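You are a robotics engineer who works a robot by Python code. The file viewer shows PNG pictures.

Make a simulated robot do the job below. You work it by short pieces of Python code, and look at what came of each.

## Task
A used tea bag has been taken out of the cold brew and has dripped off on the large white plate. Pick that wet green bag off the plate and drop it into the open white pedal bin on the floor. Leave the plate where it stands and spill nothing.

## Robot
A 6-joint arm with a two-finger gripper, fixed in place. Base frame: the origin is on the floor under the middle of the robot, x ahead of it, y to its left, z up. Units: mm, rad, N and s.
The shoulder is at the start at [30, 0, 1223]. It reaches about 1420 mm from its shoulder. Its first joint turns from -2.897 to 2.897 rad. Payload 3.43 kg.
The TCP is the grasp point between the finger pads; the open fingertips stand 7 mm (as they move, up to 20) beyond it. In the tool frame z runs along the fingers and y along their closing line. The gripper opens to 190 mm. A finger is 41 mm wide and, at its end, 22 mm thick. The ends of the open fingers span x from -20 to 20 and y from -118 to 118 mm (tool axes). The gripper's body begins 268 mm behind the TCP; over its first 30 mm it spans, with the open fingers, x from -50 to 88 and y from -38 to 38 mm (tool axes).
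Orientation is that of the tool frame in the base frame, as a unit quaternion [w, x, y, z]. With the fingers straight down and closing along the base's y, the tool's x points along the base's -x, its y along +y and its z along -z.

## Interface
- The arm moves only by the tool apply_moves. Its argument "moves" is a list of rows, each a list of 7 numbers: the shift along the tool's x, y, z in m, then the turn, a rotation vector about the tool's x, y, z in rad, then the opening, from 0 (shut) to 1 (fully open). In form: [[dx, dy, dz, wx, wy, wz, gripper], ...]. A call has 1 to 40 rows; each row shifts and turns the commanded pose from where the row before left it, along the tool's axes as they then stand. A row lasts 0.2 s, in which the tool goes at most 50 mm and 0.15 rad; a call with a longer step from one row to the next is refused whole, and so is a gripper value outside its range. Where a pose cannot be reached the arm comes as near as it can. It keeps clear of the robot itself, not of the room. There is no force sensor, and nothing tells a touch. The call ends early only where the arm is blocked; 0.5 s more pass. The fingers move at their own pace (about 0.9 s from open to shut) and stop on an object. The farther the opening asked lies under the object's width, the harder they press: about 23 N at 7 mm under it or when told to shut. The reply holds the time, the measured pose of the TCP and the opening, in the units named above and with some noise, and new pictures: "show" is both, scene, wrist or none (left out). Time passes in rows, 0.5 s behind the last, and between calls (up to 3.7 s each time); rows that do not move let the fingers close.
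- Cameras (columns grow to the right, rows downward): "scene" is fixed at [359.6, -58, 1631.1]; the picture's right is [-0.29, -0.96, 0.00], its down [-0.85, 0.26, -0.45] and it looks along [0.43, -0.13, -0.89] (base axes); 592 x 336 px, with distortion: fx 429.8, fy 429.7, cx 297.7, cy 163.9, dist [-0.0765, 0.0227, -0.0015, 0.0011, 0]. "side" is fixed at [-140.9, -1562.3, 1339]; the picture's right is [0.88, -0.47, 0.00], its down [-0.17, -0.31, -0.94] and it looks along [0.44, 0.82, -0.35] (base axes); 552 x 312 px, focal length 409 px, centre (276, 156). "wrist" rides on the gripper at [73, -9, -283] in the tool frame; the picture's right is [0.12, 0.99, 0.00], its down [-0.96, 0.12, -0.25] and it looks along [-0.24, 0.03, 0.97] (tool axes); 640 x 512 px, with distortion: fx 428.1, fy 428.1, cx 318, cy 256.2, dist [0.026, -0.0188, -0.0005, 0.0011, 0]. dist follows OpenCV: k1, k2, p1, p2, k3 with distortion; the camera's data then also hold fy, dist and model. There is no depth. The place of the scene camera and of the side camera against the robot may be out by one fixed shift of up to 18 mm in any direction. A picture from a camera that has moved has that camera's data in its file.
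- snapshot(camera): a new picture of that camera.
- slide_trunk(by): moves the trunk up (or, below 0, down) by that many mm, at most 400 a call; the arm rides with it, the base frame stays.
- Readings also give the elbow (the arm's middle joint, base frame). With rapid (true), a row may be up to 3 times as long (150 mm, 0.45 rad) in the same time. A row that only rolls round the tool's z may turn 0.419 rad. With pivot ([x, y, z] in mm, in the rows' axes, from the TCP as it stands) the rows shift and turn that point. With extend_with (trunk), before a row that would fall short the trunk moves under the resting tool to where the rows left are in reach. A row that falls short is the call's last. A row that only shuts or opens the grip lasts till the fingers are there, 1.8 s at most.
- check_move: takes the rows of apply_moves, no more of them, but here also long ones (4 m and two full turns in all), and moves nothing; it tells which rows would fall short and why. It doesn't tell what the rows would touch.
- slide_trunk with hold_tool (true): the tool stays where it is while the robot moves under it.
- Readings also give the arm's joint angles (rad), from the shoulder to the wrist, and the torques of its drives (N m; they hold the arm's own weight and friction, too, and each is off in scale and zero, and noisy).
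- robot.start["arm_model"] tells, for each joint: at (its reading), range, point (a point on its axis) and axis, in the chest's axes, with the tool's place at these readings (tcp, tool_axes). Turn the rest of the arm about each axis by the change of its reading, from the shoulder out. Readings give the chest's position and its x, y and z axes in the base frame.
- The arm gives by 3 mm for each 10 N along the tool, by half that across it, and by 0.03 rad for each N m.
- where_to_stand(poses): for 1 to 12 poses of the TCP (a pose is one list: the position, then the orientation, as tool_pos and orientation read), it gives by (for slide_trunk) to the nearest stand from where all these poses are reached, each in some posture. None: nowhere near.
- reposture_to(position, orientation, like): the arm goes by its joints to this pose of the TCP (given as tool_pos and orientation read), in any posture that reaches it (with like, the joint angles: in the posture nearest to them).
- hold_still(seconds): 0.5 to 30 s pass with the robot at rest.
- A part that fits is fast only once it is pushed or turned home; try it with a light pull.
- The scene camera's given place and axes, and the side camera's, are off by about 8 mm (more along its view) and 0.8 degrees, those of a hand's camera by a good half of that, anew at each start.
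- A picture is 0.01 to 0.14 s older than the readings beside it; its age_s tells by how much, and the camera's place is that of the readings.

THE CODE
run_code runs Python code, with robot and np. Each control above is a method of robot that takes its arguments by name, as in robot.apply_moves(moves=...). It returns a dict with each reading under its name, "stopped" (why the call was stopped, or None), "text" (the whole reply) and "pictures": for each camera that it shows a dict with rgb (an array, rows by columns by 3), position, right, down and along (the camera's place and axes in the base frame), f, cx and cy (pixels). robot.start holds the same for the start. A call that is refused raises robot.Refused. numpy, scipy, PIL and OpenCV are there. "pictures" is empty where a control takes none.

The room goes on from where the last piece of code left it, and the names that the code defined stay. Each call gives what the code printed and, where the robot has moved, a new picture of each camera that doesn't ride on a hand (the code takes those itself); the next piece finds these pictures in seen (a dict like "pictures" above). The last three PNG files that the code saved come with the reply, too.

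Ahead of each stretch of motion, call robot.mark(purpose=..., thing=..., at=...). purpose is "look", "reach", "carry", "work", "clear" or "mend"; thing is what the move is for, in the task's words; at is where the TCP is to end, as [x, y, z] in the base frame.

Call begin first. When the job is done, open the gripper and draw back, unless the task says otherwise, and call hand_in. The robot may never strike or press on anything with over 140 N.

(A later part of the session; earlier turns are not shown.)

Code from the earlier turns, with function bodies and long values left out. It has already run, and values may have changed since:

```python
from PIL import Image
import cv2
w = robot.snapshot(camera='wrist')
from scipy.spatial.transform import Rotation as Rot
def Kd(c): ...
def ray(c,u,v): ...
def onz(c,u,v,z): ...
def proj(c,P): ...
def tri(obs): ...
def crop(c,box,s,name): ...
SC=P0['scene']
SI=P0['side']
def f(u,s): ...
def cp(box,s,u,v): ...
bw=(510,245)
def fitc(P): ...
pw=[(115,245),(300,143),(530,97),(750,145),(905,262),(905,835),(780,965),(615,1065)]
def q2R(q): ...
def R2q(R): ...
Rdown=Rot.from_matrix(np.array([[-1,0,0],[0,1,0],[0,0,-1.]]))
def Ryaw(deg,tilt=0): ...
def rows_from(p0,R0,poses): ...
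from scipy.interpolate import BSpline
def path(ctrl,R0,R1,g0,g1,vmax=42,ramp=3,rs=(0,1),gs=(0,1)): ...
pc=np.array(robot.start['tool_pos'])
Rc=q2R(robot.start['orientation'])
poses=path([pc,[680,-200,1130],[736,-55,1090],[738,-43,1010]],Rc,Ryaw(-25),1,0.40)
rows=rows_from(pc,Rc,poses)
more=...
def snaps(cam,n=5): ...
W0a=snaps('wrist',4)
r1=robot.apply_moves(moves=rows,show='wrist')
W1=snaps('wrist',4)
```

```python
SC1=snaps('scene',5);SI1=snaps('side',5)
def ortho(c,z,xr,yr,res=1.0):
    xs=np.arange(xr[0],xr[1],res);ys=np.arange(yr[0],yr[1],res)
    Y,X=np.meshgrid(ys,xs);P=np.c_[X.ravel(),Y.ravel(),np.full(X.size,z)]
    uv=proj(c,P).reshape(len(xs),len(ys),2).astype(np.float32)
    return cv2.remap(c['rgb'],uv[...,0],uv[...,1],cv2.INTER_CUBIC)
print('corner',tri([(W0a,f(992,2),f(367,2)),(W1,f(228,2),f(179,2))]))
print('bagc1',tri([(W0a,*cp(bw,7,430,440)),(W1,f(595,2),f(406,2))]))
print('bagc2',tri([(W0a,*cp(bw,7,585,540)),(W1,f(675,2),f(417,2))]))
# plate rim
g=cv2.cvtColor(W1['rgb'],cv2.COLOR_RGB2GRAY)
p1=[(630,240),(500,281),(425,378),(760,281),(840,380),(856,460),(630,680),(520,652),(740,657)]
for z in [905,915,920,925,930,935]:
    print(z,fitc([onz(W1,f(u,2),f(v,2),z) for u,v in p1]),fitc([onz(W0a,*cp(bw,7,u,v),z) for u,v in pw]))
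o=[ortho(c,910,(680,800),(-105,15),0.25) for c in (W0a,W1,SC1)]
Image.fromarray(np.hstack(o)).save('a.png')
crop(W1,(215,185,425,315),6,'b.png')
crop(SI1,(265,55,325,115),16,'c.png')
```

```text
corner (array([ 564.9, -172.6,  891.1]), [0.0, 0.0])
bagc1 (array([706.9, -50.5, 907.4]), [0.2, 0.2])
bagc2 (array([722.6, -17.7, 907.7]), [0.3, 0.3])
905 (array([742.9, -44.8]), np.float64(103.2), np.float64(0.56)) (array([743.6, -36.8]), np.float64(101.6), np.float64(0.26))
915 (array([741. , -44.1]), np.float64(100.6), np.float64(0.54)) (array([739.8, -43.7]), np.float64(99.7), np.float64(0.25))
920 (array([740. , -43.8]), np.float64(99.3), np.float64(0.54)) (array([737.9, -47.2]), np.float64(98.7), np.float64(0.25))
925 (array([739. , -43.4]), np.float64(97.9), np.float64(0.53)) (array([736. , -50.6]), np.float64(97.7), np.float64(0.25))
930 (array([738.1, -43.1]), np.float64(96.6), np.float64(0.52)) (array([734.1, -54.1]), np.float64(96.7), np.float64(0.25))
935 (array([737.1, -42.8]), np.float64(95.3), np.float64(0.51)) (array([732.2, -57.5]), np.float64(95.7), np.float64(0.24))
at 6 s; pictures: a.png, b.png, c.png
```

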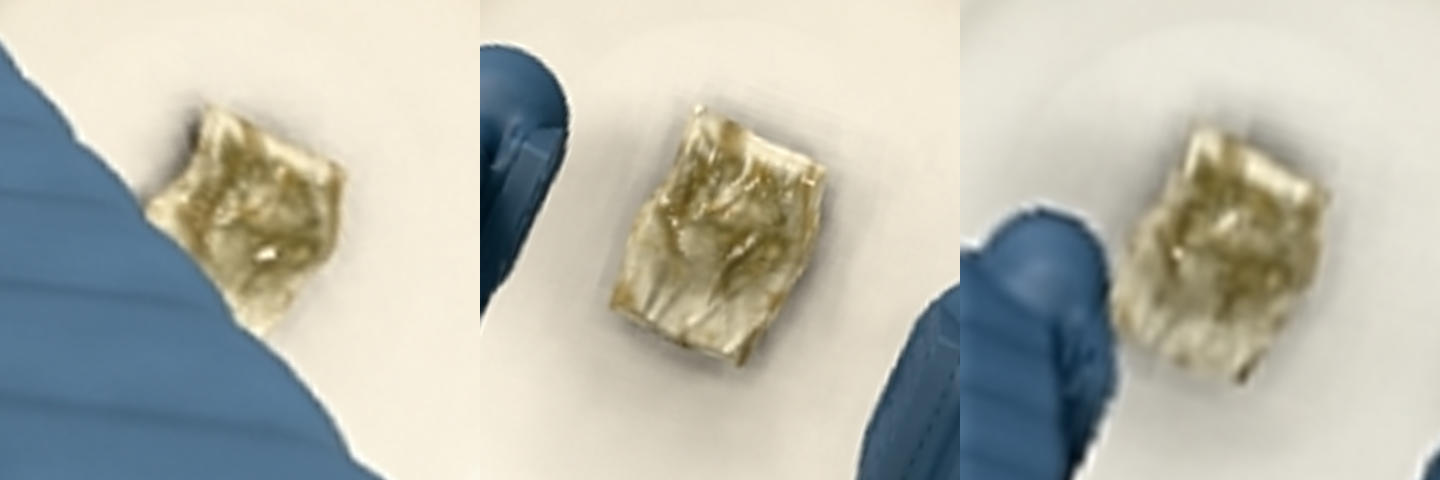

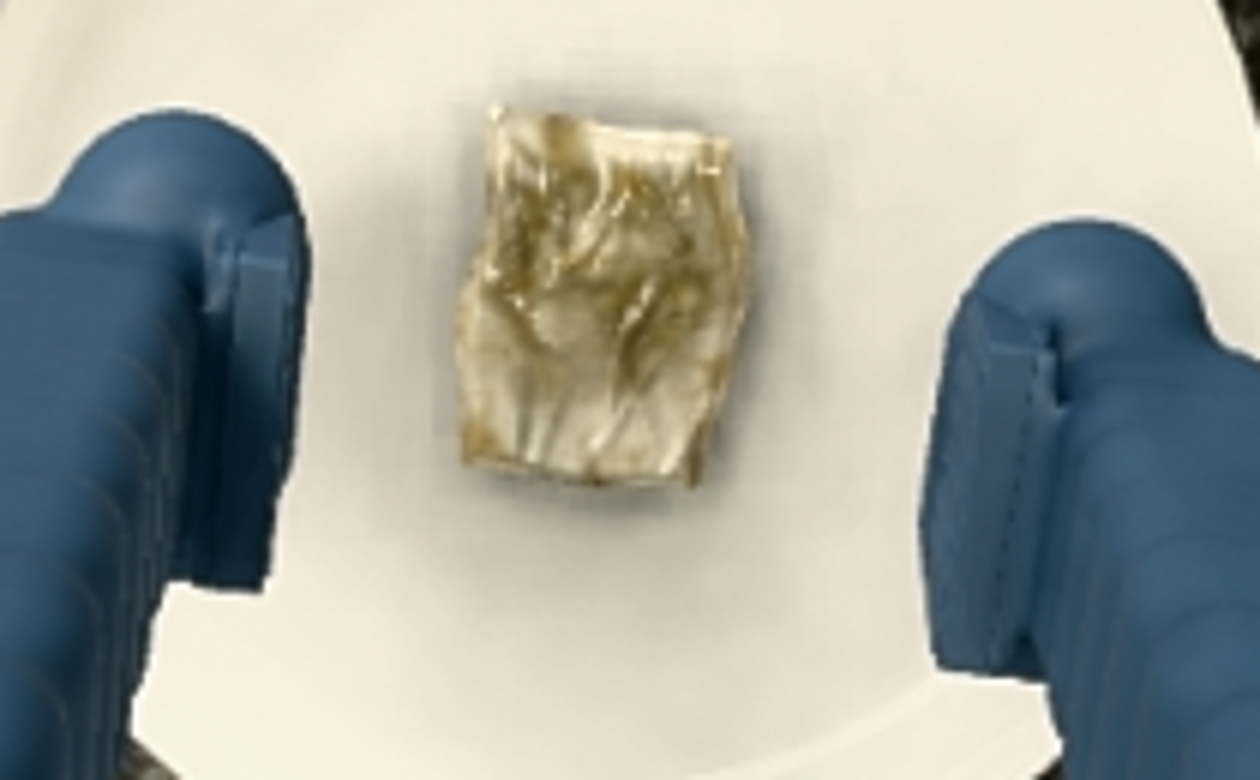

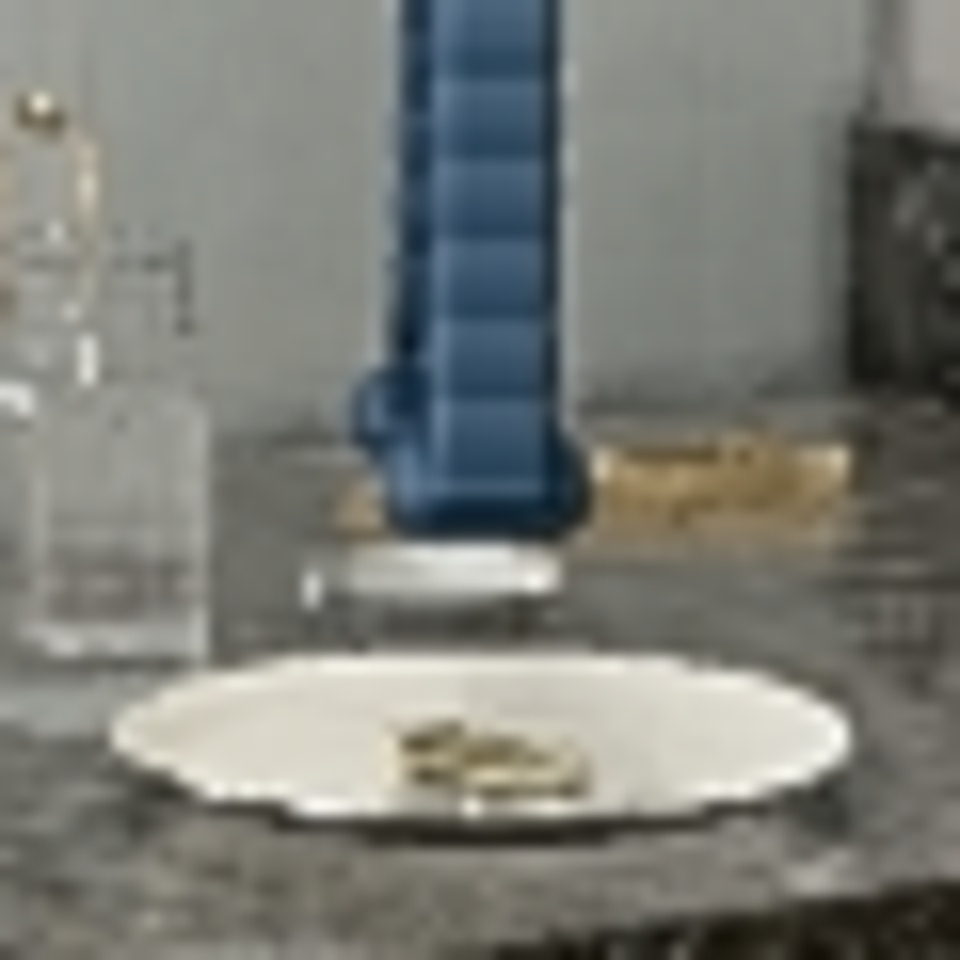

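```python
def matches(c0,c1,z,xr,yr,step=14,hw=16,sr=14,thr=0.75):
    A=cv2.cvtColor(ortho(c0,z,xr,yr),cv2.COLOR_RGB2GRAY).astype(np.float32);B=cv2.cvtColor(ortho(c1,z,xr,yr),cv2.COLOR_RGB2GRAY).astype(np.float32)
    hp=lambda I: cv2.GaussianBlur(I,(0,0),1.0)-cv2.GaussianBlur(I,(0,0),5)
    oa=ortho(c0,z,xr,yr).astype(int);ob=ortho(c1,z,xr,yr).astype(int)
    bad=lambda o:((o[...,2]-o[...,0])>20)|(o.sum(2)==0)|(cv2.blur(o.mean(2),(7,7))>190)
    ba,bb=bad(oa),bad(ob)
    A,B=hp(A),hp(B);out=[]
    for i in range(hw+sr,A.shape[0]-hw-sr,step):
        for j in range(hw+sr,A.shape[1]-hw-sr,step):
            if ba[i-hw:i+hw+1,j-hw:j+hw+1].any():continue
            T=A[i-hw:i+hw+1,j-hw:j+hw+1]
            if T.std()<4:continue
            M=cv2.matchTemplate(B[i-hw-sr:i+hw+sr+1,j-hw-sr:j+hw+sr+1],T,cv2.TM_CCOEFF_NORMED)
            a,b=np.unravel_index(M.argmax(),M.shape)
            if M[a,b]<thr or a in(0,2*sr) or b in(0,2*sr):continue
            if bb[i+a-sr-hw:i+a-sr+hw+1,j+b-sr-hw:j+b-sr+hw+1].any():continue
            da=.5*(M[a-1,b]-M[a+1,b])/(M[a-1,b]-2*M[a,b]+M[a+1,b]);db=.5*(M[a,b-1]-M[a,b+1])/(M[a,b-1]-2*M[a,b]+M[a,b+1])
            p0=[xr[0]+i,yr[0]+j,z];p1=[xr[0]+i+a-sr+da,yr[0]+j+b-sr+db,z]
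            out.append((proj(c0,np.array(p0,float))[0],proj(c1,np.array(p1))[0],M[a,b]))
    return out
m01=matches(W0a,W1,897,(540,1150),(-210,150),thr=.6)
print(len(m01))
for a,b,s in m01: print(tri([(W0a,*a),(W1,*b)]),round(float(s),2))
Image.fromarray(np.hstack([ortho(c,897,(540,1150),(-210,200)) for c in (W0a,W1,SC)])).save('a.png')
print('floor',tri([(W0a,f(688,2),f(219,2)),(W1,f(89,2),f(299,2))]))
```

```text
24
(array([ 583.9, -151.7,  896.5]), [0.1, 0.1]) 0.81
(array([ 598. , -151.6,  896.3]), [0.0, 0.0]) 0.78
(array([ 612. , -151.7,  896.3]), [0.0, 0.0]) 0.83
(array([ 865.1, -165.3,  895.3]), [0.1, 0.1]) 0.62
(array([ 879.2, -165.2,  895.3]), [0.1, 0.1]) 0.63
(array([ 893.3, -165.2,  895.1]), [0.1, 0.1]) 0.61
(array([ 893.1, -151.2,  895.3]), [0.1, 0.1]) 0.92
(array([ 907.3, -151.1,  895.1]), [0.1, 0.1]) 0.9
(array([ 921.4, -151.1,  895. ]), [0.0, 0.0]) 0.93
(array([ 935.5, -151.1,  895. ]), [0.0, 0.0]) 0.92
(array([ 935.5, -137.1,  895.1]), [0.1, 0.1]) 0.94
(array([ 949.4, -151.1,  895.1]), [0.0, 0.0]) 0.9
(array([ 949.5, -137.1,  895. ]), [0.1, 0.1]) 0.95
(array([ 963.6, -151.1,  895. ]), [0.0, 0.0]) 0.89
(array([ 963.5, -137.1,  895.1]), [0.0, 0.0]) 0.95
(array([ 963.7, -122.9,  894.9]), [0.0, 0.0]) 0.91
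(array([ 977.6, -151.1,  895. ]), [0.0, 0.0]) 0.88
(array([ 977.7, -137. ,  895. ]), [0.1, 0.1]) 0.95
(array([ 977.7, -122.9,  894.9]), [0.0, 0.0]) 0.93
(array([ 991.7, -151.1,  894.9]), [0.0, 0.0]) 0.9
(array([ 991.8, -137. ,  894.9]), [0.0, 0.0]) 0.96
(array([1005.9, -151. ,  894.8]), [0.0, 0.0]) 0.92
(array([1005.9, -137. ,  894.8]), [0.0, 0.0]) 0.96
(array([1020. , -136.9,  894.7]), [0.0, 0.0]) 0.95
floor (array([ 519.5, -365.3,  694.1]), [35.5, 35.5])
at 6 s; pictures: a.png
```

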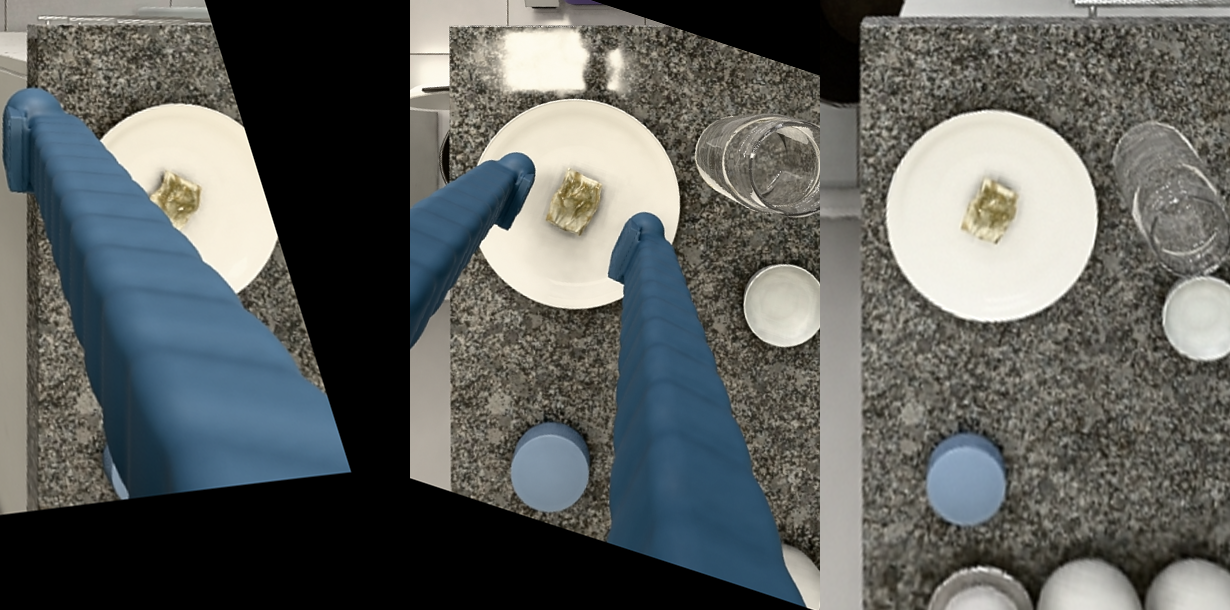

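```python
def cr(c,box,s): 
    return np.array(Image.fromarray(c['rgb']).crop(box).resize(((box[2]-box[0])*s,(box[3]-box[1])*s),Image.BICUBIC))
def gam(a,g=0.55): return (255*(a/255.)**g).astype(np.uint8)
Image.fromarray(gam(np.hstack([cr(SC,(375,90,435,145),12),cr(SC,(515,50,575,105),12)]))).save('a.png')
Image.fromarray(gam(np.hstack([cr(SI,(285,35,350,75),14),cr(SI1,(275,60,315,100),14)]))).save('b.png')
Image.fromarray(gam(np.hstack([cr(W0a,(125,190,195,290),9),cr(W0a,(440,225,510,325),9)]))).save('c.png')
tp=np.array(r1['tool_pos']);tR=q2R(r1['orientation'])
print('side pred plate',proj(SI1,np.array([740,-44,916.])),'obs',cp((265,55),16,481,733))
for y in (-49,49):
    print('side pred tip',proj(SI1,tp+tR.apply([0,y,19.5])))
print('obs',cp((265,55),16,488,540))
```

```text
side pred plate [[288.59678198 104.54565326]] obs (294.59375, 100.34375)
side pred tip [[288.88055835  89.9527159 ]]
side pred tip [[286.97504282  85.39306363]]
obs (295.03125, 88.28125)
at 6 s; pictures: a.png, b.png, c.png
```

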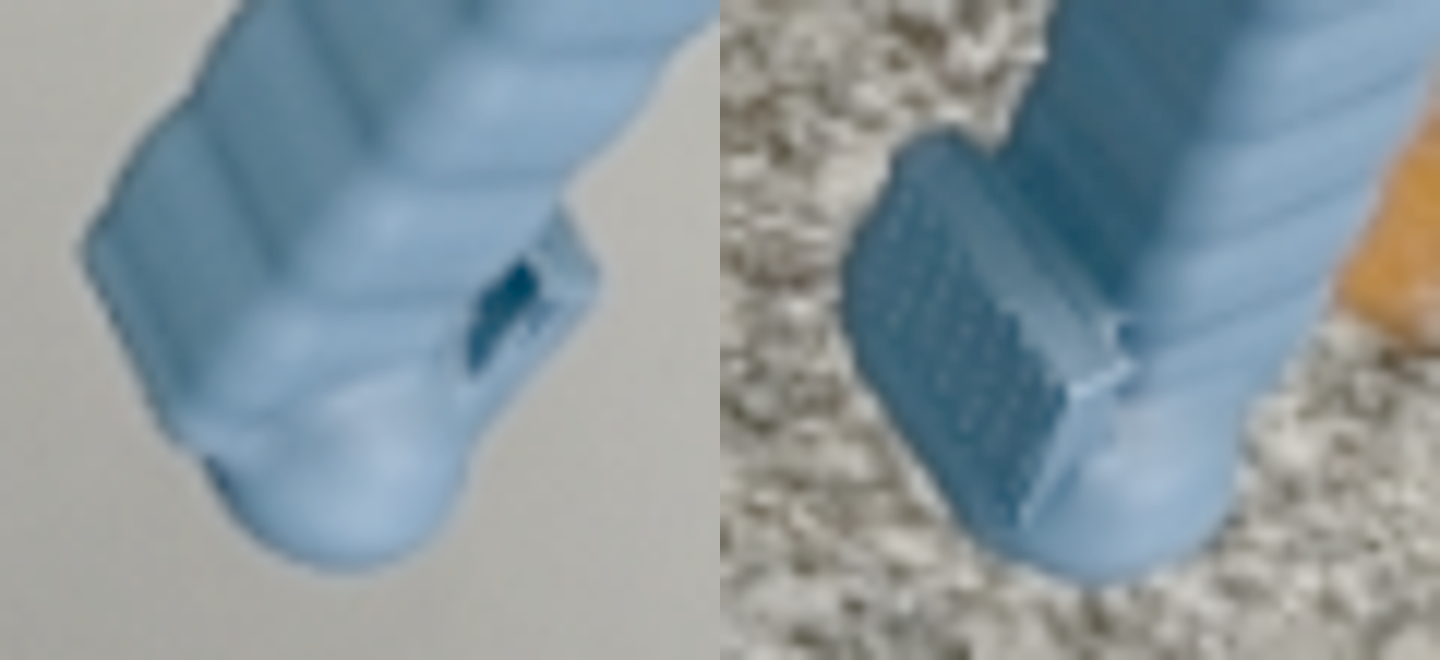

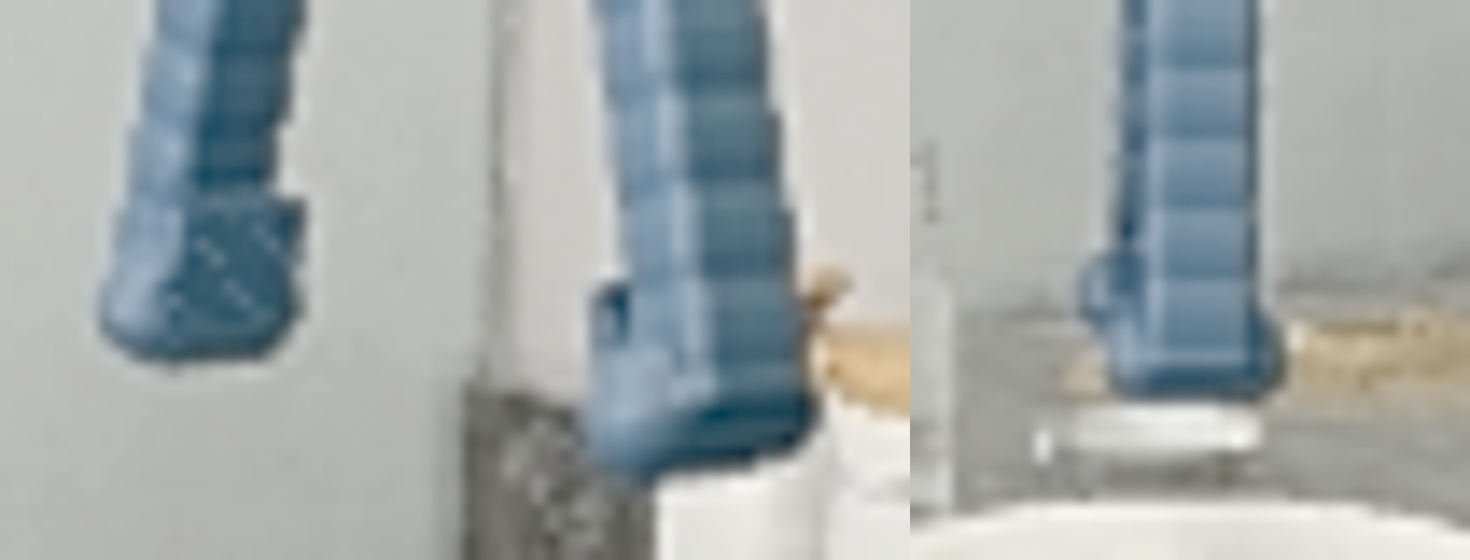

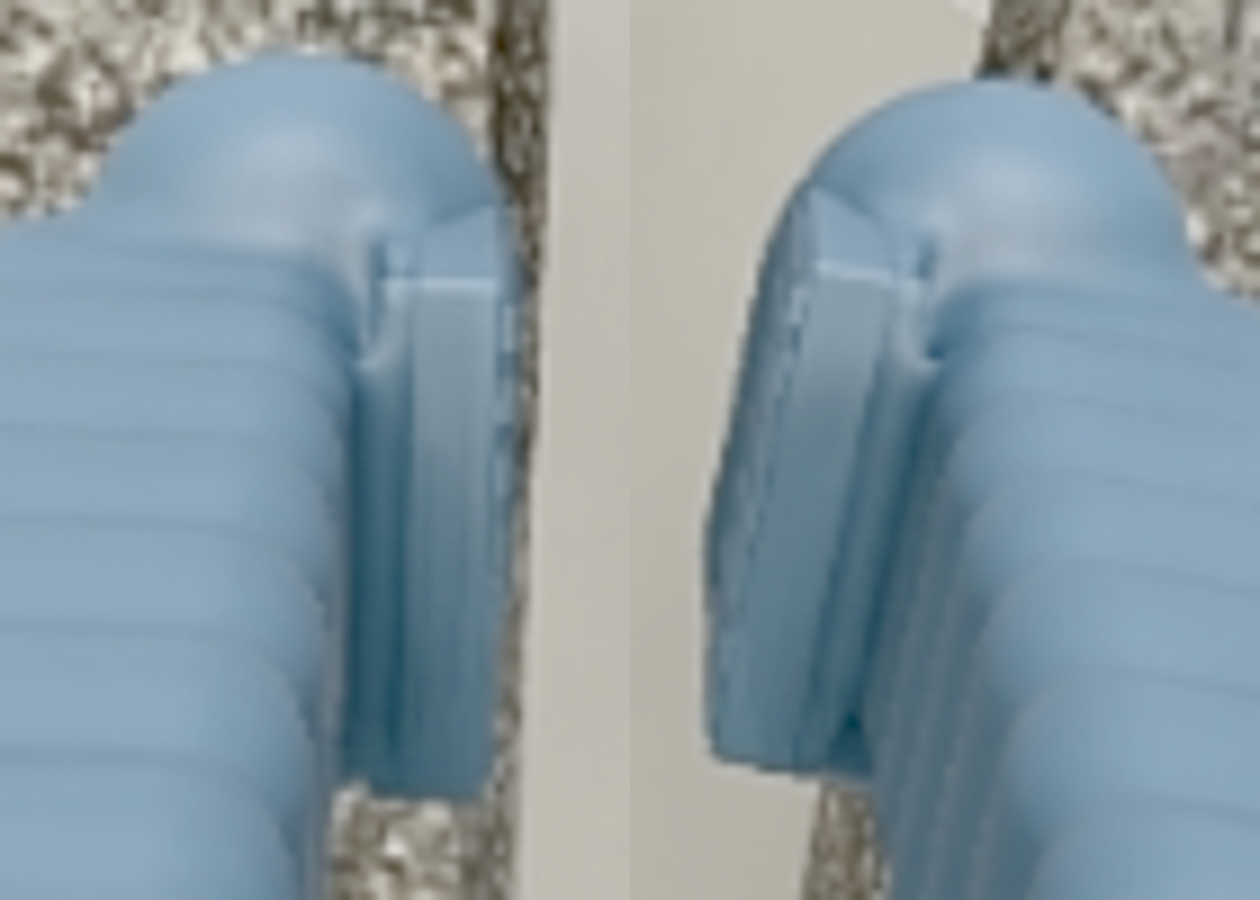

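```python
from scipy.optimize import least_squares
from scipy.ndimage import map_coordinates
def tool_cam(c,r):
    tp=np.array(r['tool_pos']);tR=q2R(r['orientation']);d=dict(c)
    d['position']=tR.inv().apply(c['position']-tp)
    for k in['right','down','along']: d[k]=tR.inv().apply(c[k])
    return d
T1=tool_cam(W1,r1);T0=dict(T1);T0['rgb']=W0a['rgb']
print({k:np.round(T1[k],3) for k in['position','right','down','along']})
def edgepts(c,cen,r0,angs):
    I=c['rgb'].astype(float);B=I[...,2]-I[...,0];out=[]
    for a in np.radians(angs):
        rr=np.arange(r0-7,r0+7,.05);u=cen[0]+rr*np.cos(a);v=cen[1]-rr*np.sin(a)
        b=map_coordinates(B,[v,u],order=1);th=(b[:30].mean()+b[-30:].mean())/2
        k=np.where(b<th)[0][0];out.append((u[k],v[k]))
    return np.array(out)
def cone(c,pts):
    R=np.array([ray(c,*p)[1] for p in pts]);n=np.linalg.lstsq(R,np.ones(len(R)),rcond=None)[0]
    d=n/np.linalg.norm(n);ang=np.arccos(R@d);return d,ang.mean(),ang.std()
res={}
for nm,c,cen,an in [('0L',T0,(159,219),range(25,150,5)),('0R',T0,(480,257),range(20,150,5)),('1L',T1,(244.5,225),range(20,140,5)),('1R',T1,(395.5,243),range(15,150,5))]:
    e=edgepts(c,cen,22,an);d,a,s=cone(c,e);res[nm]=(d,a);print(nm,d.round(4),round(a,4),round(s,5),fitc(e))
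# pad rear corners
for nm,c,L,Rr,op in [('open near',T0,cp((125,190),9,497,284),cp((440,225),9,815-630,268),190.2),('open far',T0,cp((125,190),9,487,795),cp((440,225),9,712-630,752),190.2),
                     ('76 near',T1,cp((215,185),6,290,262),cp((215,185),6,985,345),76.4),('76 far',T1,cp((215,185),6,263,591),cp((215,185),6,937,668),76.4)]:
    o,a=ray(c,*L);_,b=ray(c,*Rr);a=a/a[2];b=b/b[2];t=op/(b[1]-a[1]);print(nm,(o+a*t).round(1),(o+b*t).round(1))
o=T1['position']
for k,op in(('0',190.2),('1',76.4)):
    a=res[k+'L'][0];b=res[k+'R'][0];ra=res[k+'L'][1];rb=res[k+'R'][1]
    for off in (10,11,12,13,14,15):
        t=(op+2*off)/(b[1]/b[2]-a[1]/a[2]);A=o+a/a[2]*t;B=o+b/b[2]*t
        print(k,off,A.round(1),B.round(1),round(np.linalg.norm(A-o)*np.sin(ra),1),round(np.linalg.norm(B-o)*np.sin(rb),1))
```

```text
{'position': array([  73.116,   -6.795, -282.52 ]), 'right': array([0.121, 0.993, 0.002]), 'down': array([-0.962,  0.118, -0.246]), 'along': array([-0.244,  0.028,  0.969])}
0L [-0.1891 -0.3295  0.925 ] 0.0479 0.00014 (array([157. , 219.9]), np.float64(24.7), np.float64(0.09))
0R [-0.1817  0.3732  0.9098] 0.0456 0.00017 (array([479.2, 256.2]), np.float64(23.2), np.float64(0.11))
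1L [-0.189  -0.1498  0.9705] 0.0471 0.00017 (array([243.6, 224.2]), np.float64(21.1), np.float64(0.08))
1R [-0.1861  0.1983  0.9623] 0.0463 0.00017 (array([395. , 241.7]), np.float64(20.6), np.float64(0.1))
open near [ 14.5 -93.2   0.7] [14.8 97.   0.7]
open far [-25.8 -92.8   2.2] [-24.9  97.4   2.2]
76 near [ 18.1 -36.8  -7.3] [18.2 39.6 -7.3]
76 far [-19.5 -36.4  -7.6] [-19.3  40.   -7.6]
0 10 [  17.  -104.5   -8.2] [ 18.3 105.7  -8.2] 14.2 13.7
0 11 [  16.5 -105.4   -5.6] [ 17.8 106.8  -5.6] 14.3 13.9
0 12 [  16.  -106.3   -3. ] [ 17.3 107.9  -3. ] 14.5 14.0
0 13 [  15.4 -107.3   -0.4] [ 16.8 108.9  -0.4] 14.6 14.1
0 14 [  14.9 -108.2    2.2] [ 16.2 110.    2.2] 14.7 14.3
0 15 [  14.4 -109.1    4.8] [ 15.7 111.1   4.8] 14.9 14.4
1 10 [ 21.  -48.1 -15. ] [ 21.4  48.3 -15. ] 13.0 12.9
1 11 [ 20.  -48.9  -9.5] [20.3 49.5 -9.5] 13.2 13.1
1 12 [ 18.9 -49.8  -3.9] [19.2 50.6 -3.9] 13.5 13.4
1 13 [ 17.8 -50.7   1.6] [18.2 51.7  1.6] 13.8 13.7
1 14 [ 16.7 -51.5   7.2] [17.1 52.9  7.2] 14.1 13.9
1 15 [ 15.6 -52.4  12.7] [16.  54.  12.7] 14.3 14.2
at 6 s; pictures: none, as the robot has not moved
```

```python
m1s=matches(W1,SC1,896,(540,1150),(-210,330),step=18,hw=18,sr=22,thr=.7)
m0s=matches(W0a,SC,896,(540,1150),(-210,150),step=12,hw=16,sr=22,thr=.7)+matches(W0a,SC,896,(540,1150),(-950,-530),step=14,hw=16,sr=22,thr=.65)
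m01=matches(W0a,W1,896,(520,1150),(-220,150),step=8,hw=12,sr=6,thr=.7)
print(len(m1s),len(m0s),len(m01))
Image.fromarray(gam(np.hstack([cr(SC1,(170,125,215,170),14),cr(SC1,(230,130,275,175),14)]))).save('a.png')
sb={}
for nm,c,cen,r0,an in [('0L',SC,(558-13,50+38),10,range(-130,0,8)),('0R',SC,(403,127),10,range(-150,-10,8)),('1L',SC1,(252,155),8,range(-150,-10,8)),('1R',SC1,(191,146),8,range(-150,-10,8))]:
    e=edgepts(c,cen,r0,an);d,a,s=cone(c,e);sb[nm]=e;print(nm,d.round(4),round(a,4),round(s,5),fitc(e))
```

```text
95 159 104
0L [ 0.3513 -0.633  -0.6899] 0.0214 0.00027 (array([546. ,  85.7]), np.float64(12.7), np.float64(0.15))
0R [ 0.4192 -0.3762 -0.8263] 0.0239 0.00019 (array([403.2, 126.3]), np.float64(10.9), np.float64(0.07))
1L [ 0.4789 -0.0325 -0.8773] 0.0224 0.00024 (array([251.2, 153.8]), np.float64(9.7), np.float64(0.1))
1R [ 0.5245  0.1027 -0.8452] 0.0216 0.00025 (array([187.1, 145.2]), np.float64(9.8), np.float64(0.1))
at 6 s; pictures: a.png
```

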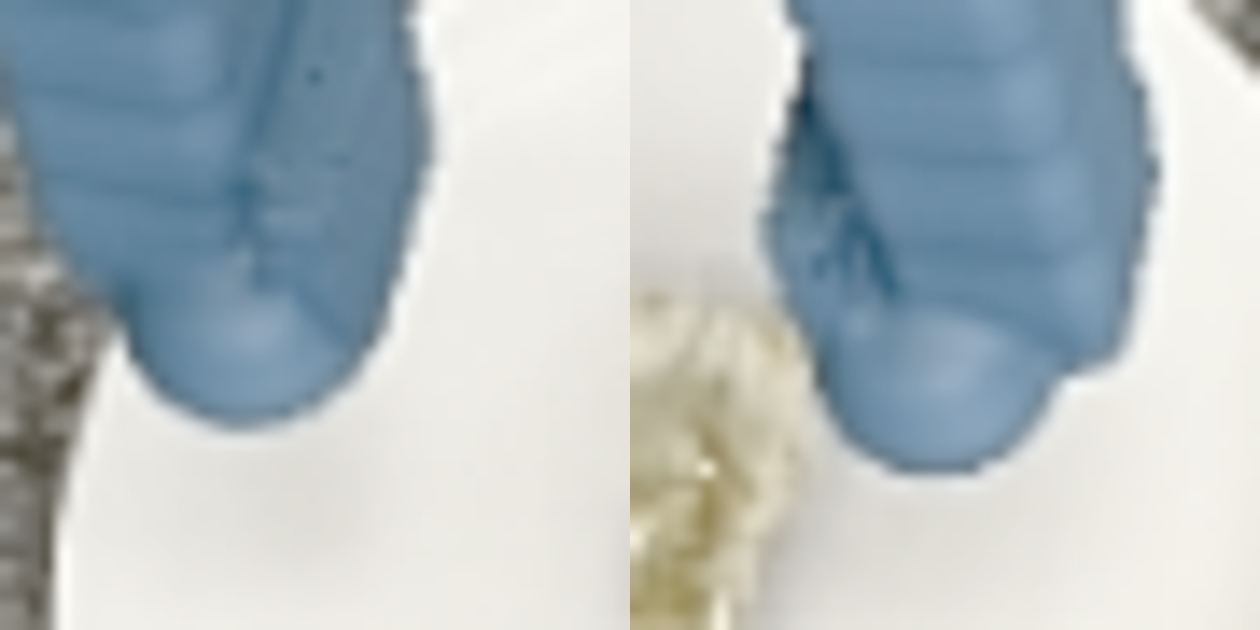

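```python
def adj(c,dp,dr):
    d=dict(c);R=Rot.from_rotvec(dr);d['position']=c['position']+dp
    for k in['right','down','along']: d[k]=R.apply(c[k])
    return d
def rays(c,uv):
    K,d=Kd(c);p=cv2.undistortPoints(np.array(uv,float).reshape(-1,1,2),K,d)[:,0]
    r=p[:,:1]*c['right']+p[:,1:]*c['down']+c['along'];return r/np.linalg.norm(r,axis=1)[:,None]
def onzs(c,uv,z):
    r=rays(c,uv);return c['position']+r*((z-c['position'][2])/r[:,2])[:,None]
TR0=q2R(robot.start['orientation']);TP0=np.array(robot.start['tool_pos']);TR1=q2R(r1['orientation']);TP1=np.array(r1['tool_pos'])
we={}
for nm,c,cen,an in [('0L',T0,(159,219),range(25,150,5)),('0R',T0,(480,257),range(20,150,5)),('1L',T1,(244.5,225),range(20,140,5)),('1R',T1,(395.5,243),range(15,150,5))]:
    we[nm]=edgepts(c,cen,22,an)
def cams(x):
    return adj(W0a,TR0.apply(x[0:3]),TR0.apply(x[3:6])+x[21:24]),adj(W1,TR1.apply(x[0:3]),TR1.apply(x[3:6])+x[24:27]),adj(SC,x[6:9],x[9:12])
def resid(x,parts=False):
    a,b,s=cams(x);h=x[12];out=[]
    for m,c0,c1 in((m01,a,b),(m0s,a,s),(m1s,b,s)):
        out.append((onzs(c0,[k[0] for k in m],h)-onzs(c1,[k[1] for k in m],h))[:,:2].ravel()/0.5)
    for k,TP,TR,wc,bx in(('0',TP0,TR0,a,x[13:16]),('1',TP1,TR1,b,x[16:19])):
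        for sd,sg in(('L',-1),('R',1)):
            B=TP+TR.apply(bx*[1,sg,1])
            for c,e,bias in((wc,we[k+sd],0),(s,sb[k+sd],x[20])):
                v=B-c['position'];D=np.linalg.norm(v)
                out.append(((np.arccos(rays(c,e)@v/D)-np.arcsin(x[19]/D))*428-bias)/0.6)
    out.append(np.r_[x[0:3]/[3,3,4],x[3:6]/.006,x[6:9]/12,x[9:12]/.012,x[20]/.3,x[21:27]/.001])
    return out if parts else np.concatenate(out)
x0=np.r_[np.zeros(12),896,15,107,-5,15,53,8,14,0,np.zeros(6)]
sol=least_squares(resid,x0,loss='soft_l1',x_scale='jac');x=sol.x
np.set_printoptions(suppress=True,linewidth=160)
print('wrist',x[:3].round(1),x[3:6].round(4),'scene',x[6:9].round(1),x[9:12].round(4));print('h',x[12],'ball open',x[13:16].round(1),'ball76',x[16:19].round(1),'R',x[19],x[20:].round(4))
print([round(float(np.median(np.abs(p))),2) for p in resid(x,True)])
print('sd',np.sqrt(np.diag(np.linalg.inv(sol.jac.T@sol.jac))).round(3))
a,b,s=cams(x)
print('tip above counter',TP1[2]-x[18]-x[19]-x[12])
print('bagc1',tri([(a,*cp(bw,7,430,440)),(b,f(595,2),f(406,2))]),tri([(a,*cp(bw,7,585,540)),(b,f(675,2),f(417,2))]))
```

```text
wrist [ 0.9 -1.9 -1.4] [-0.0028 -0.0023  0.0009] scene [  1.6   2.3 -22.1] [-0.0091 -0.0065 -0.0031]
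h 897.9133293420653 ball open [ 15.6 109.8   2.5] ball76 [14.8 53.9 14.8] R 14.590702812236026 [ 0.1684 -0.0004  0.0008  0.0004  0.0001 -0.0013 -0.0004]
[0.1, 0.12, 0.15, 0.23, 0.23, 0.11, 0.21, 0.1, 0.19, 0.09, 0.23, 0.42]
sd [1.848 0.245 4.348 0.001 0.001 0.001 2.276 0.421 4.411 0.001 0.    0.001 4.391 1.725 0.262 4.389 1.759 0.208 4.461 0.18  0.139 0.001 0.001 0.001 0.001 0.001
 0.001]
tip above counter 82.83497885750967
bagc1 (array([706.9, -51.2, 909.8]), [0.1, 0.1]) (array([722.6, -18.5, 910.3]), [0.3, 0.3])
at 6 s; pictures: none, as the robot has not moved
```

```python
A0,A1,AS=cams(x);A0['rgb']=W0a['rgb']
W1b=snaps('wrist',12);SC1b=snaps('scene',12)
A1['rgb']=W1b['rgb'];AS1=dict(AS);AS1['rgb']=SC1b['rgb']
def enh(o):
    g=o.astype(np.float32).mean(2);h=cv2.GaussianBlur(g,(0,0),1.5)-cv2.GaussianBlur(g,(0,0),8)
    return np.clip(128+h*45,0,255).astype(np.uint8)
z=904
Image.fromarray(np.hstack([enh(ortho(c,z,(630,850),(-155,65),0.4)) for c in (A0,A1,AS)])).save('a.png')
rowsim=[]
for z in (905,910,915):
    rowsim.append(np.hstack([ortho(c,z,(698,778),(-85,-5),0.2) for c in (A0,A1,AS)]))
im=np.vstack(rowsim).copy()
for k in range(0,1200,50): im[k,:,:]=(im[k,:,:]*.7).astype(np.uint8);im[:,k,:]=(im[:,k,:]*.7).astype(np.uint8)
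Image.fromarray(im).save('b.png')
```

```text
at 6 s; pictures: a.png, b.png
```

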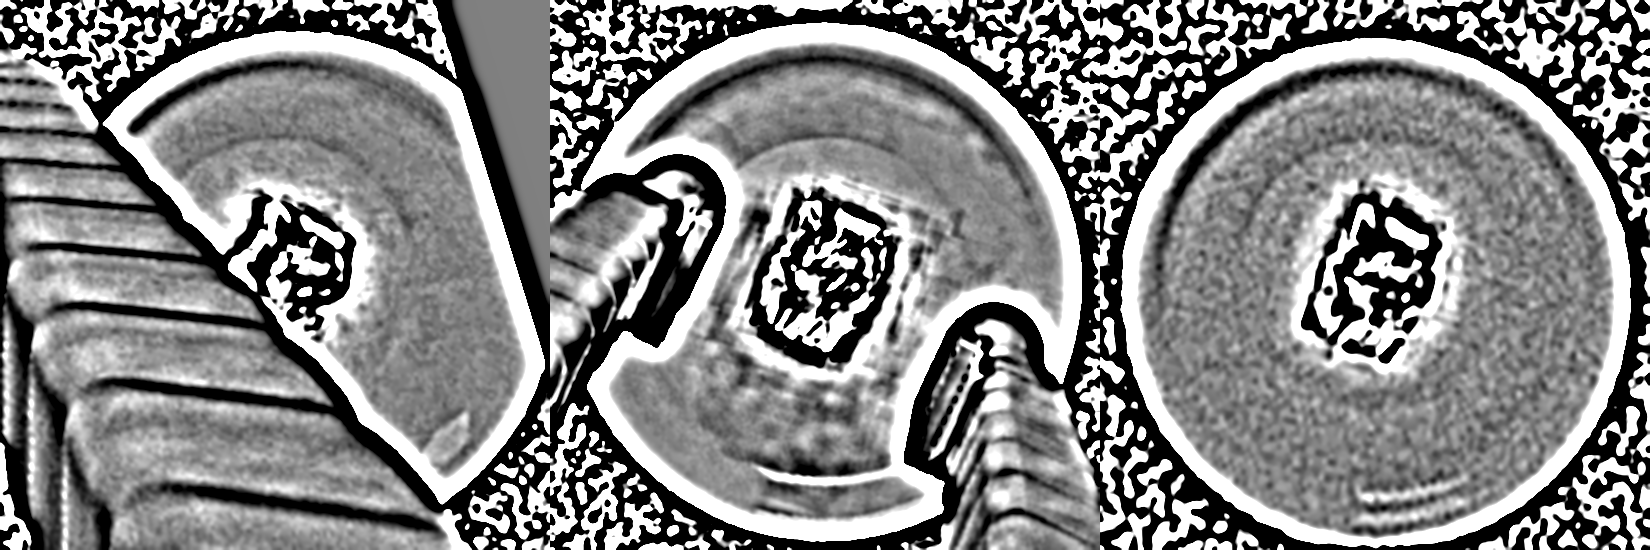

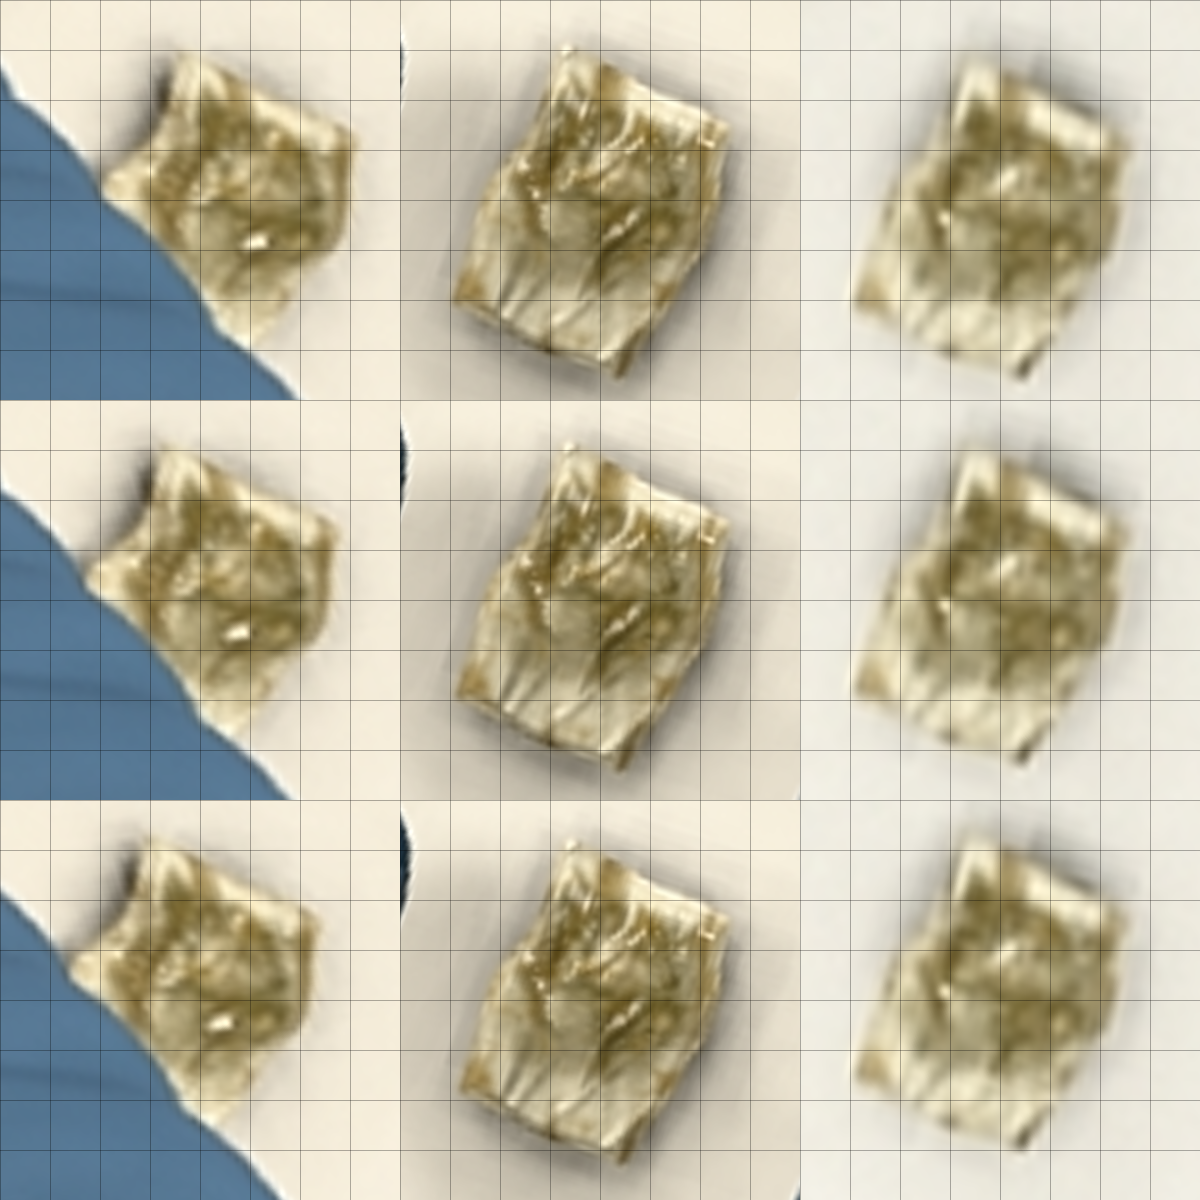

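```python
tgt=np.array([737.5,-44.0,934.5])
robot.mark(purpose='reach',thing='wet green tea bag',at=tgt.tolist())
R1=TR1;Rg=Ryaw(-24.5)
fr=[.14,.40,.66,.85,.96,1.0]
dv=(R1.inv()*Rg).as_rotvec()
poses=[(TP1+(tgt-TP1)*a,R1*Rot.from_rotvec(dv*min(1,a*1.4)),(76.4+(62-76.4)*min(1,a*1.4))/190) for a in fr]
r2=robot.apply_moves(moves=rows_from(TP1,R1,poses),show='none')
print(r2['text'])
W2=snaps('wrist',6);SC2=snaps('scene',6);SI2=snaps('side',6)
crop(W2,(215,185,425,335),6,'a.png');crop(SC2,(165,105,295,225),8,'b.png');crop(SI2,(265,70,325,115),16,'c.png')
```

```text
time_s: 7.7
tool_pos: [736.3, -45.1, 935.5]
orientation: [-0.002, 0.212, 0.977, 0.0]
width: 62.0
joint angles: [0.065, 0.667, 0.0, 1.744, 0.002, 0.735, 0.361]
joint torques: [-1.01, -40.11, 0.09, -9.23, -0.36, -1.03, 0.91]
elbow: [419.0, -27.1, 1642.2]
joints allow a turn about the tool's z of: [2.618, -3.316]
trunk travel left (down, up): [-200.0, 240.0]
chest position: [2.0, 0.4, 1220.9]
chest axes: [[1.0, 0.0, -0.0008], [0.0, 1.0, -0.0001], [0.0008, 0.0001, 1.0]]
at 8 s; pictures: scene, side, a.png, b.png, c.png
```

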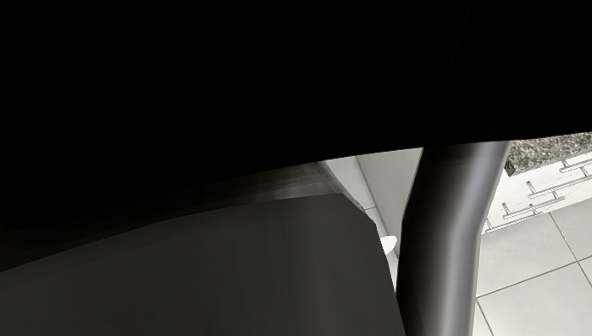

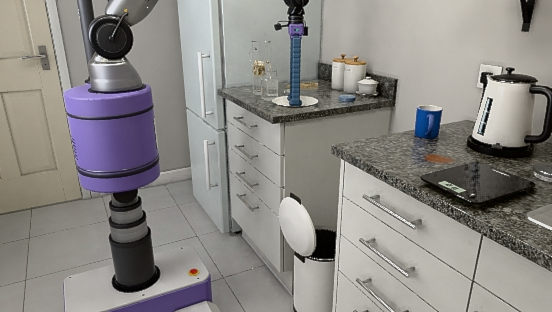

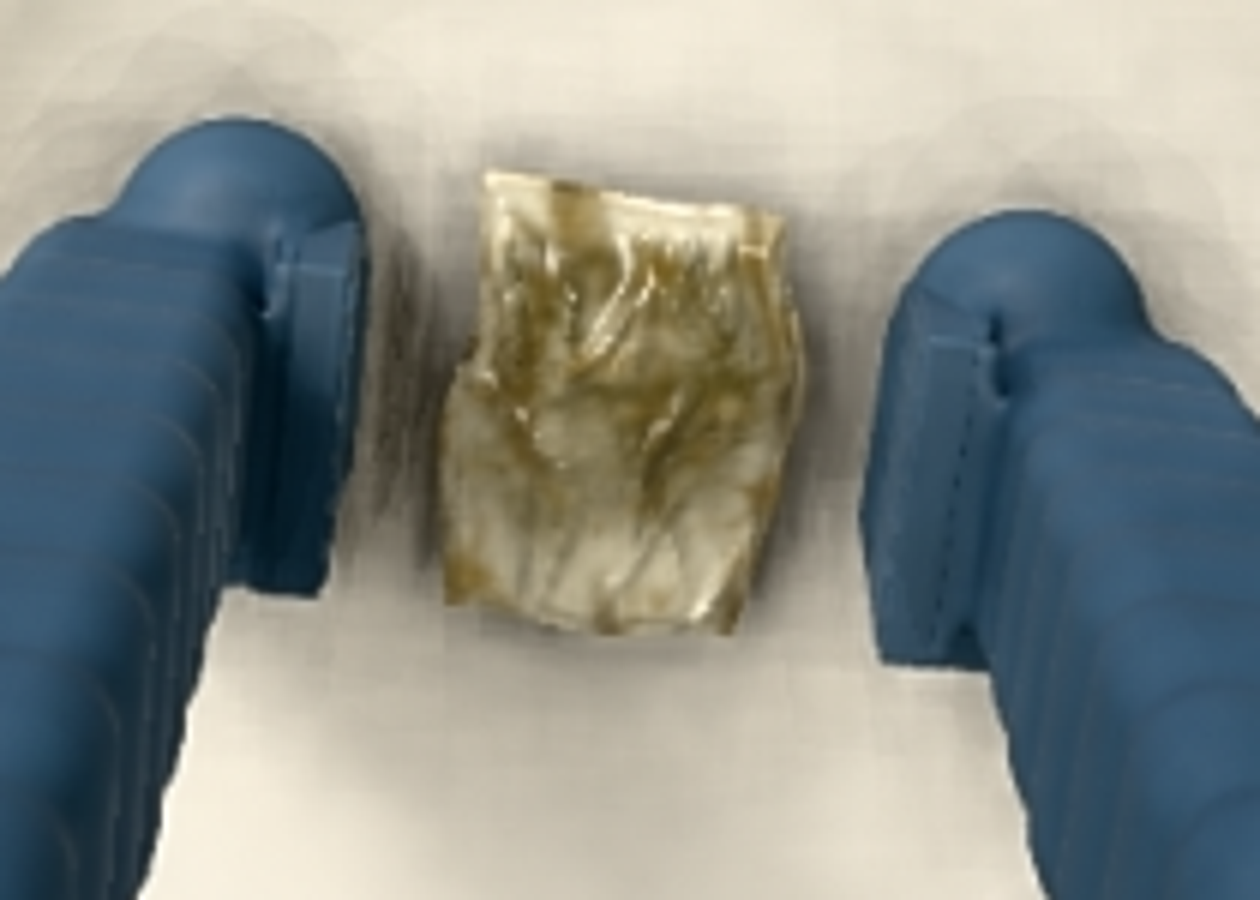

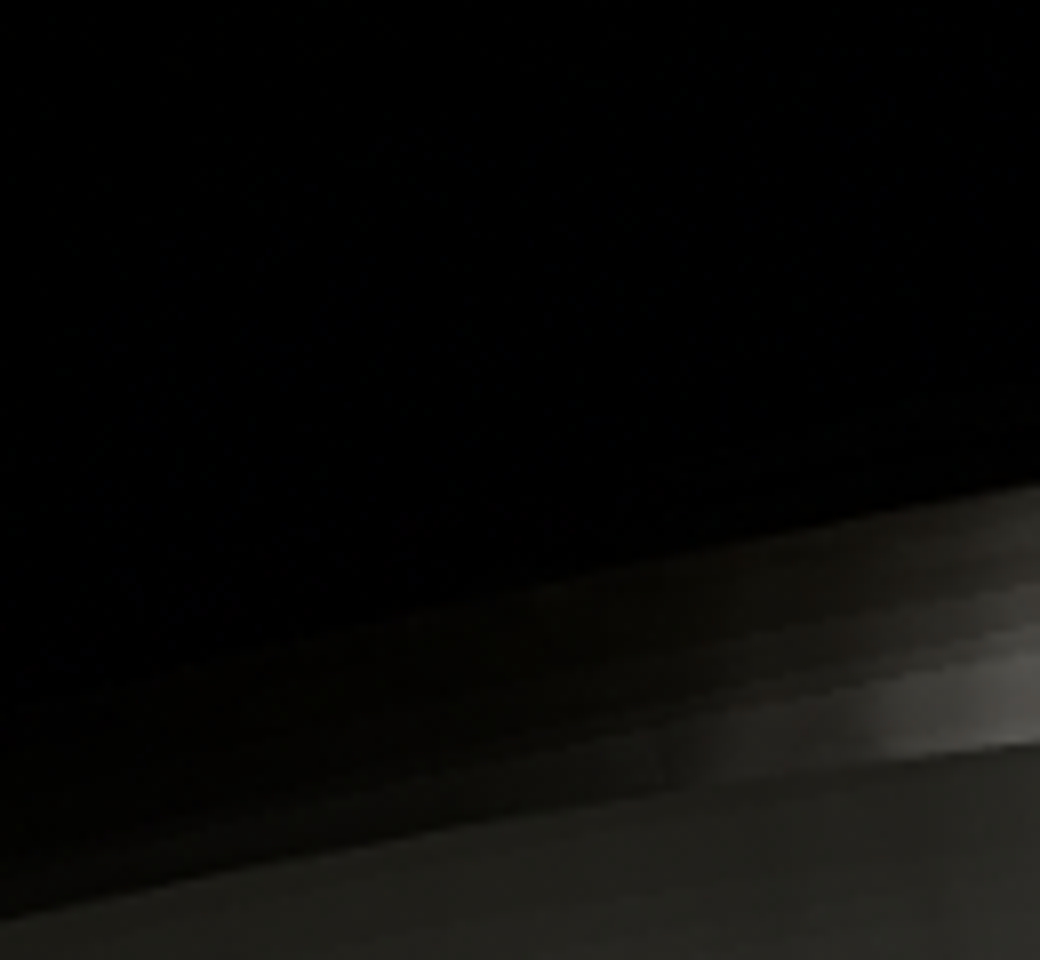

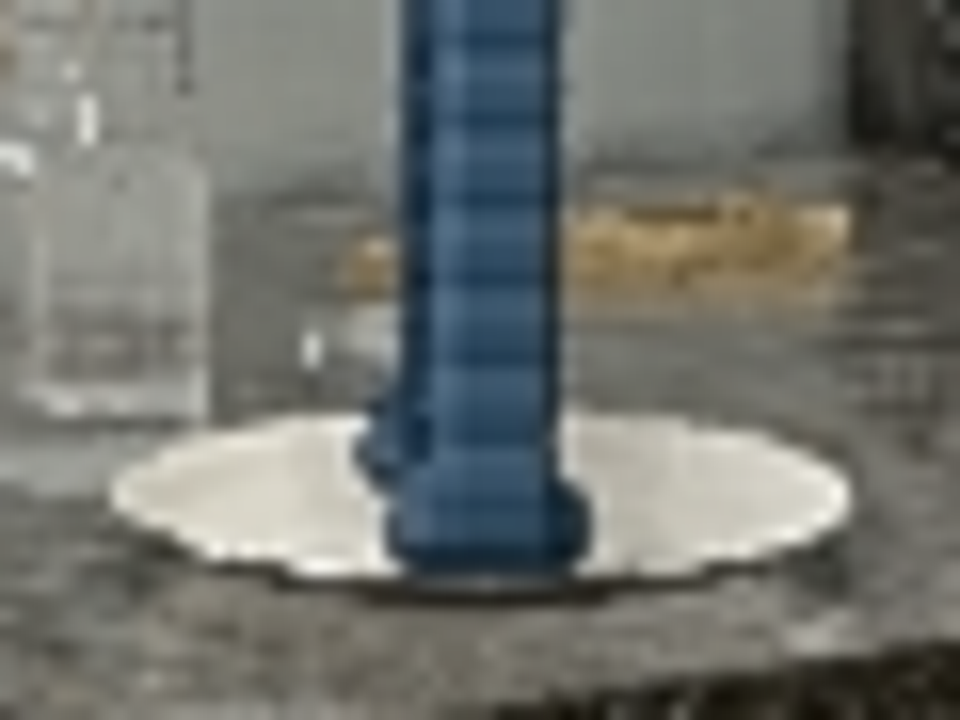

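```python
robot.mark(purpose='reach',thing='wet green tea bag',at=[736.3,-45,934.3])
r3=robot.apply_moves(moves=[[0,0,0.0012,0,0,0,52/190],[0,0,0,0,0,0,36/190]],show='none')
print(r3['text'])
W3=snaps('wrist',3)
crop(W3,(215,185,425,335),6,'a.png')
```

```text
time_s: 13.0
tool_pos: [736.3, -44.8, 935.9]
orientation: [0.0, 0.212, 0.977, 0.0]
width: 36.0
joint angles: [0.063, 0.665, 0.0, 1.745, -0.002, 0.731, 0.365]
joint torques: [0.69, -38.13, -1.04, -6.68, -0.47, -0.71, 0.89]
elbow: [415.6, -24.0, 1644.1]
joints allow a turn about the tool's z of: [2.618, -3.316]
trunk travel left (down, up): [-200.0, 240.0]
chest position: [1.9, 0.4, 1220.9]
chest axes: [[1.0, 0.0, -0.0007], [0.0, 1.0, -0.0001], [0.0007, 0.0001, 1.0]]
at 13 s; pictures: scene, side, a.png
```

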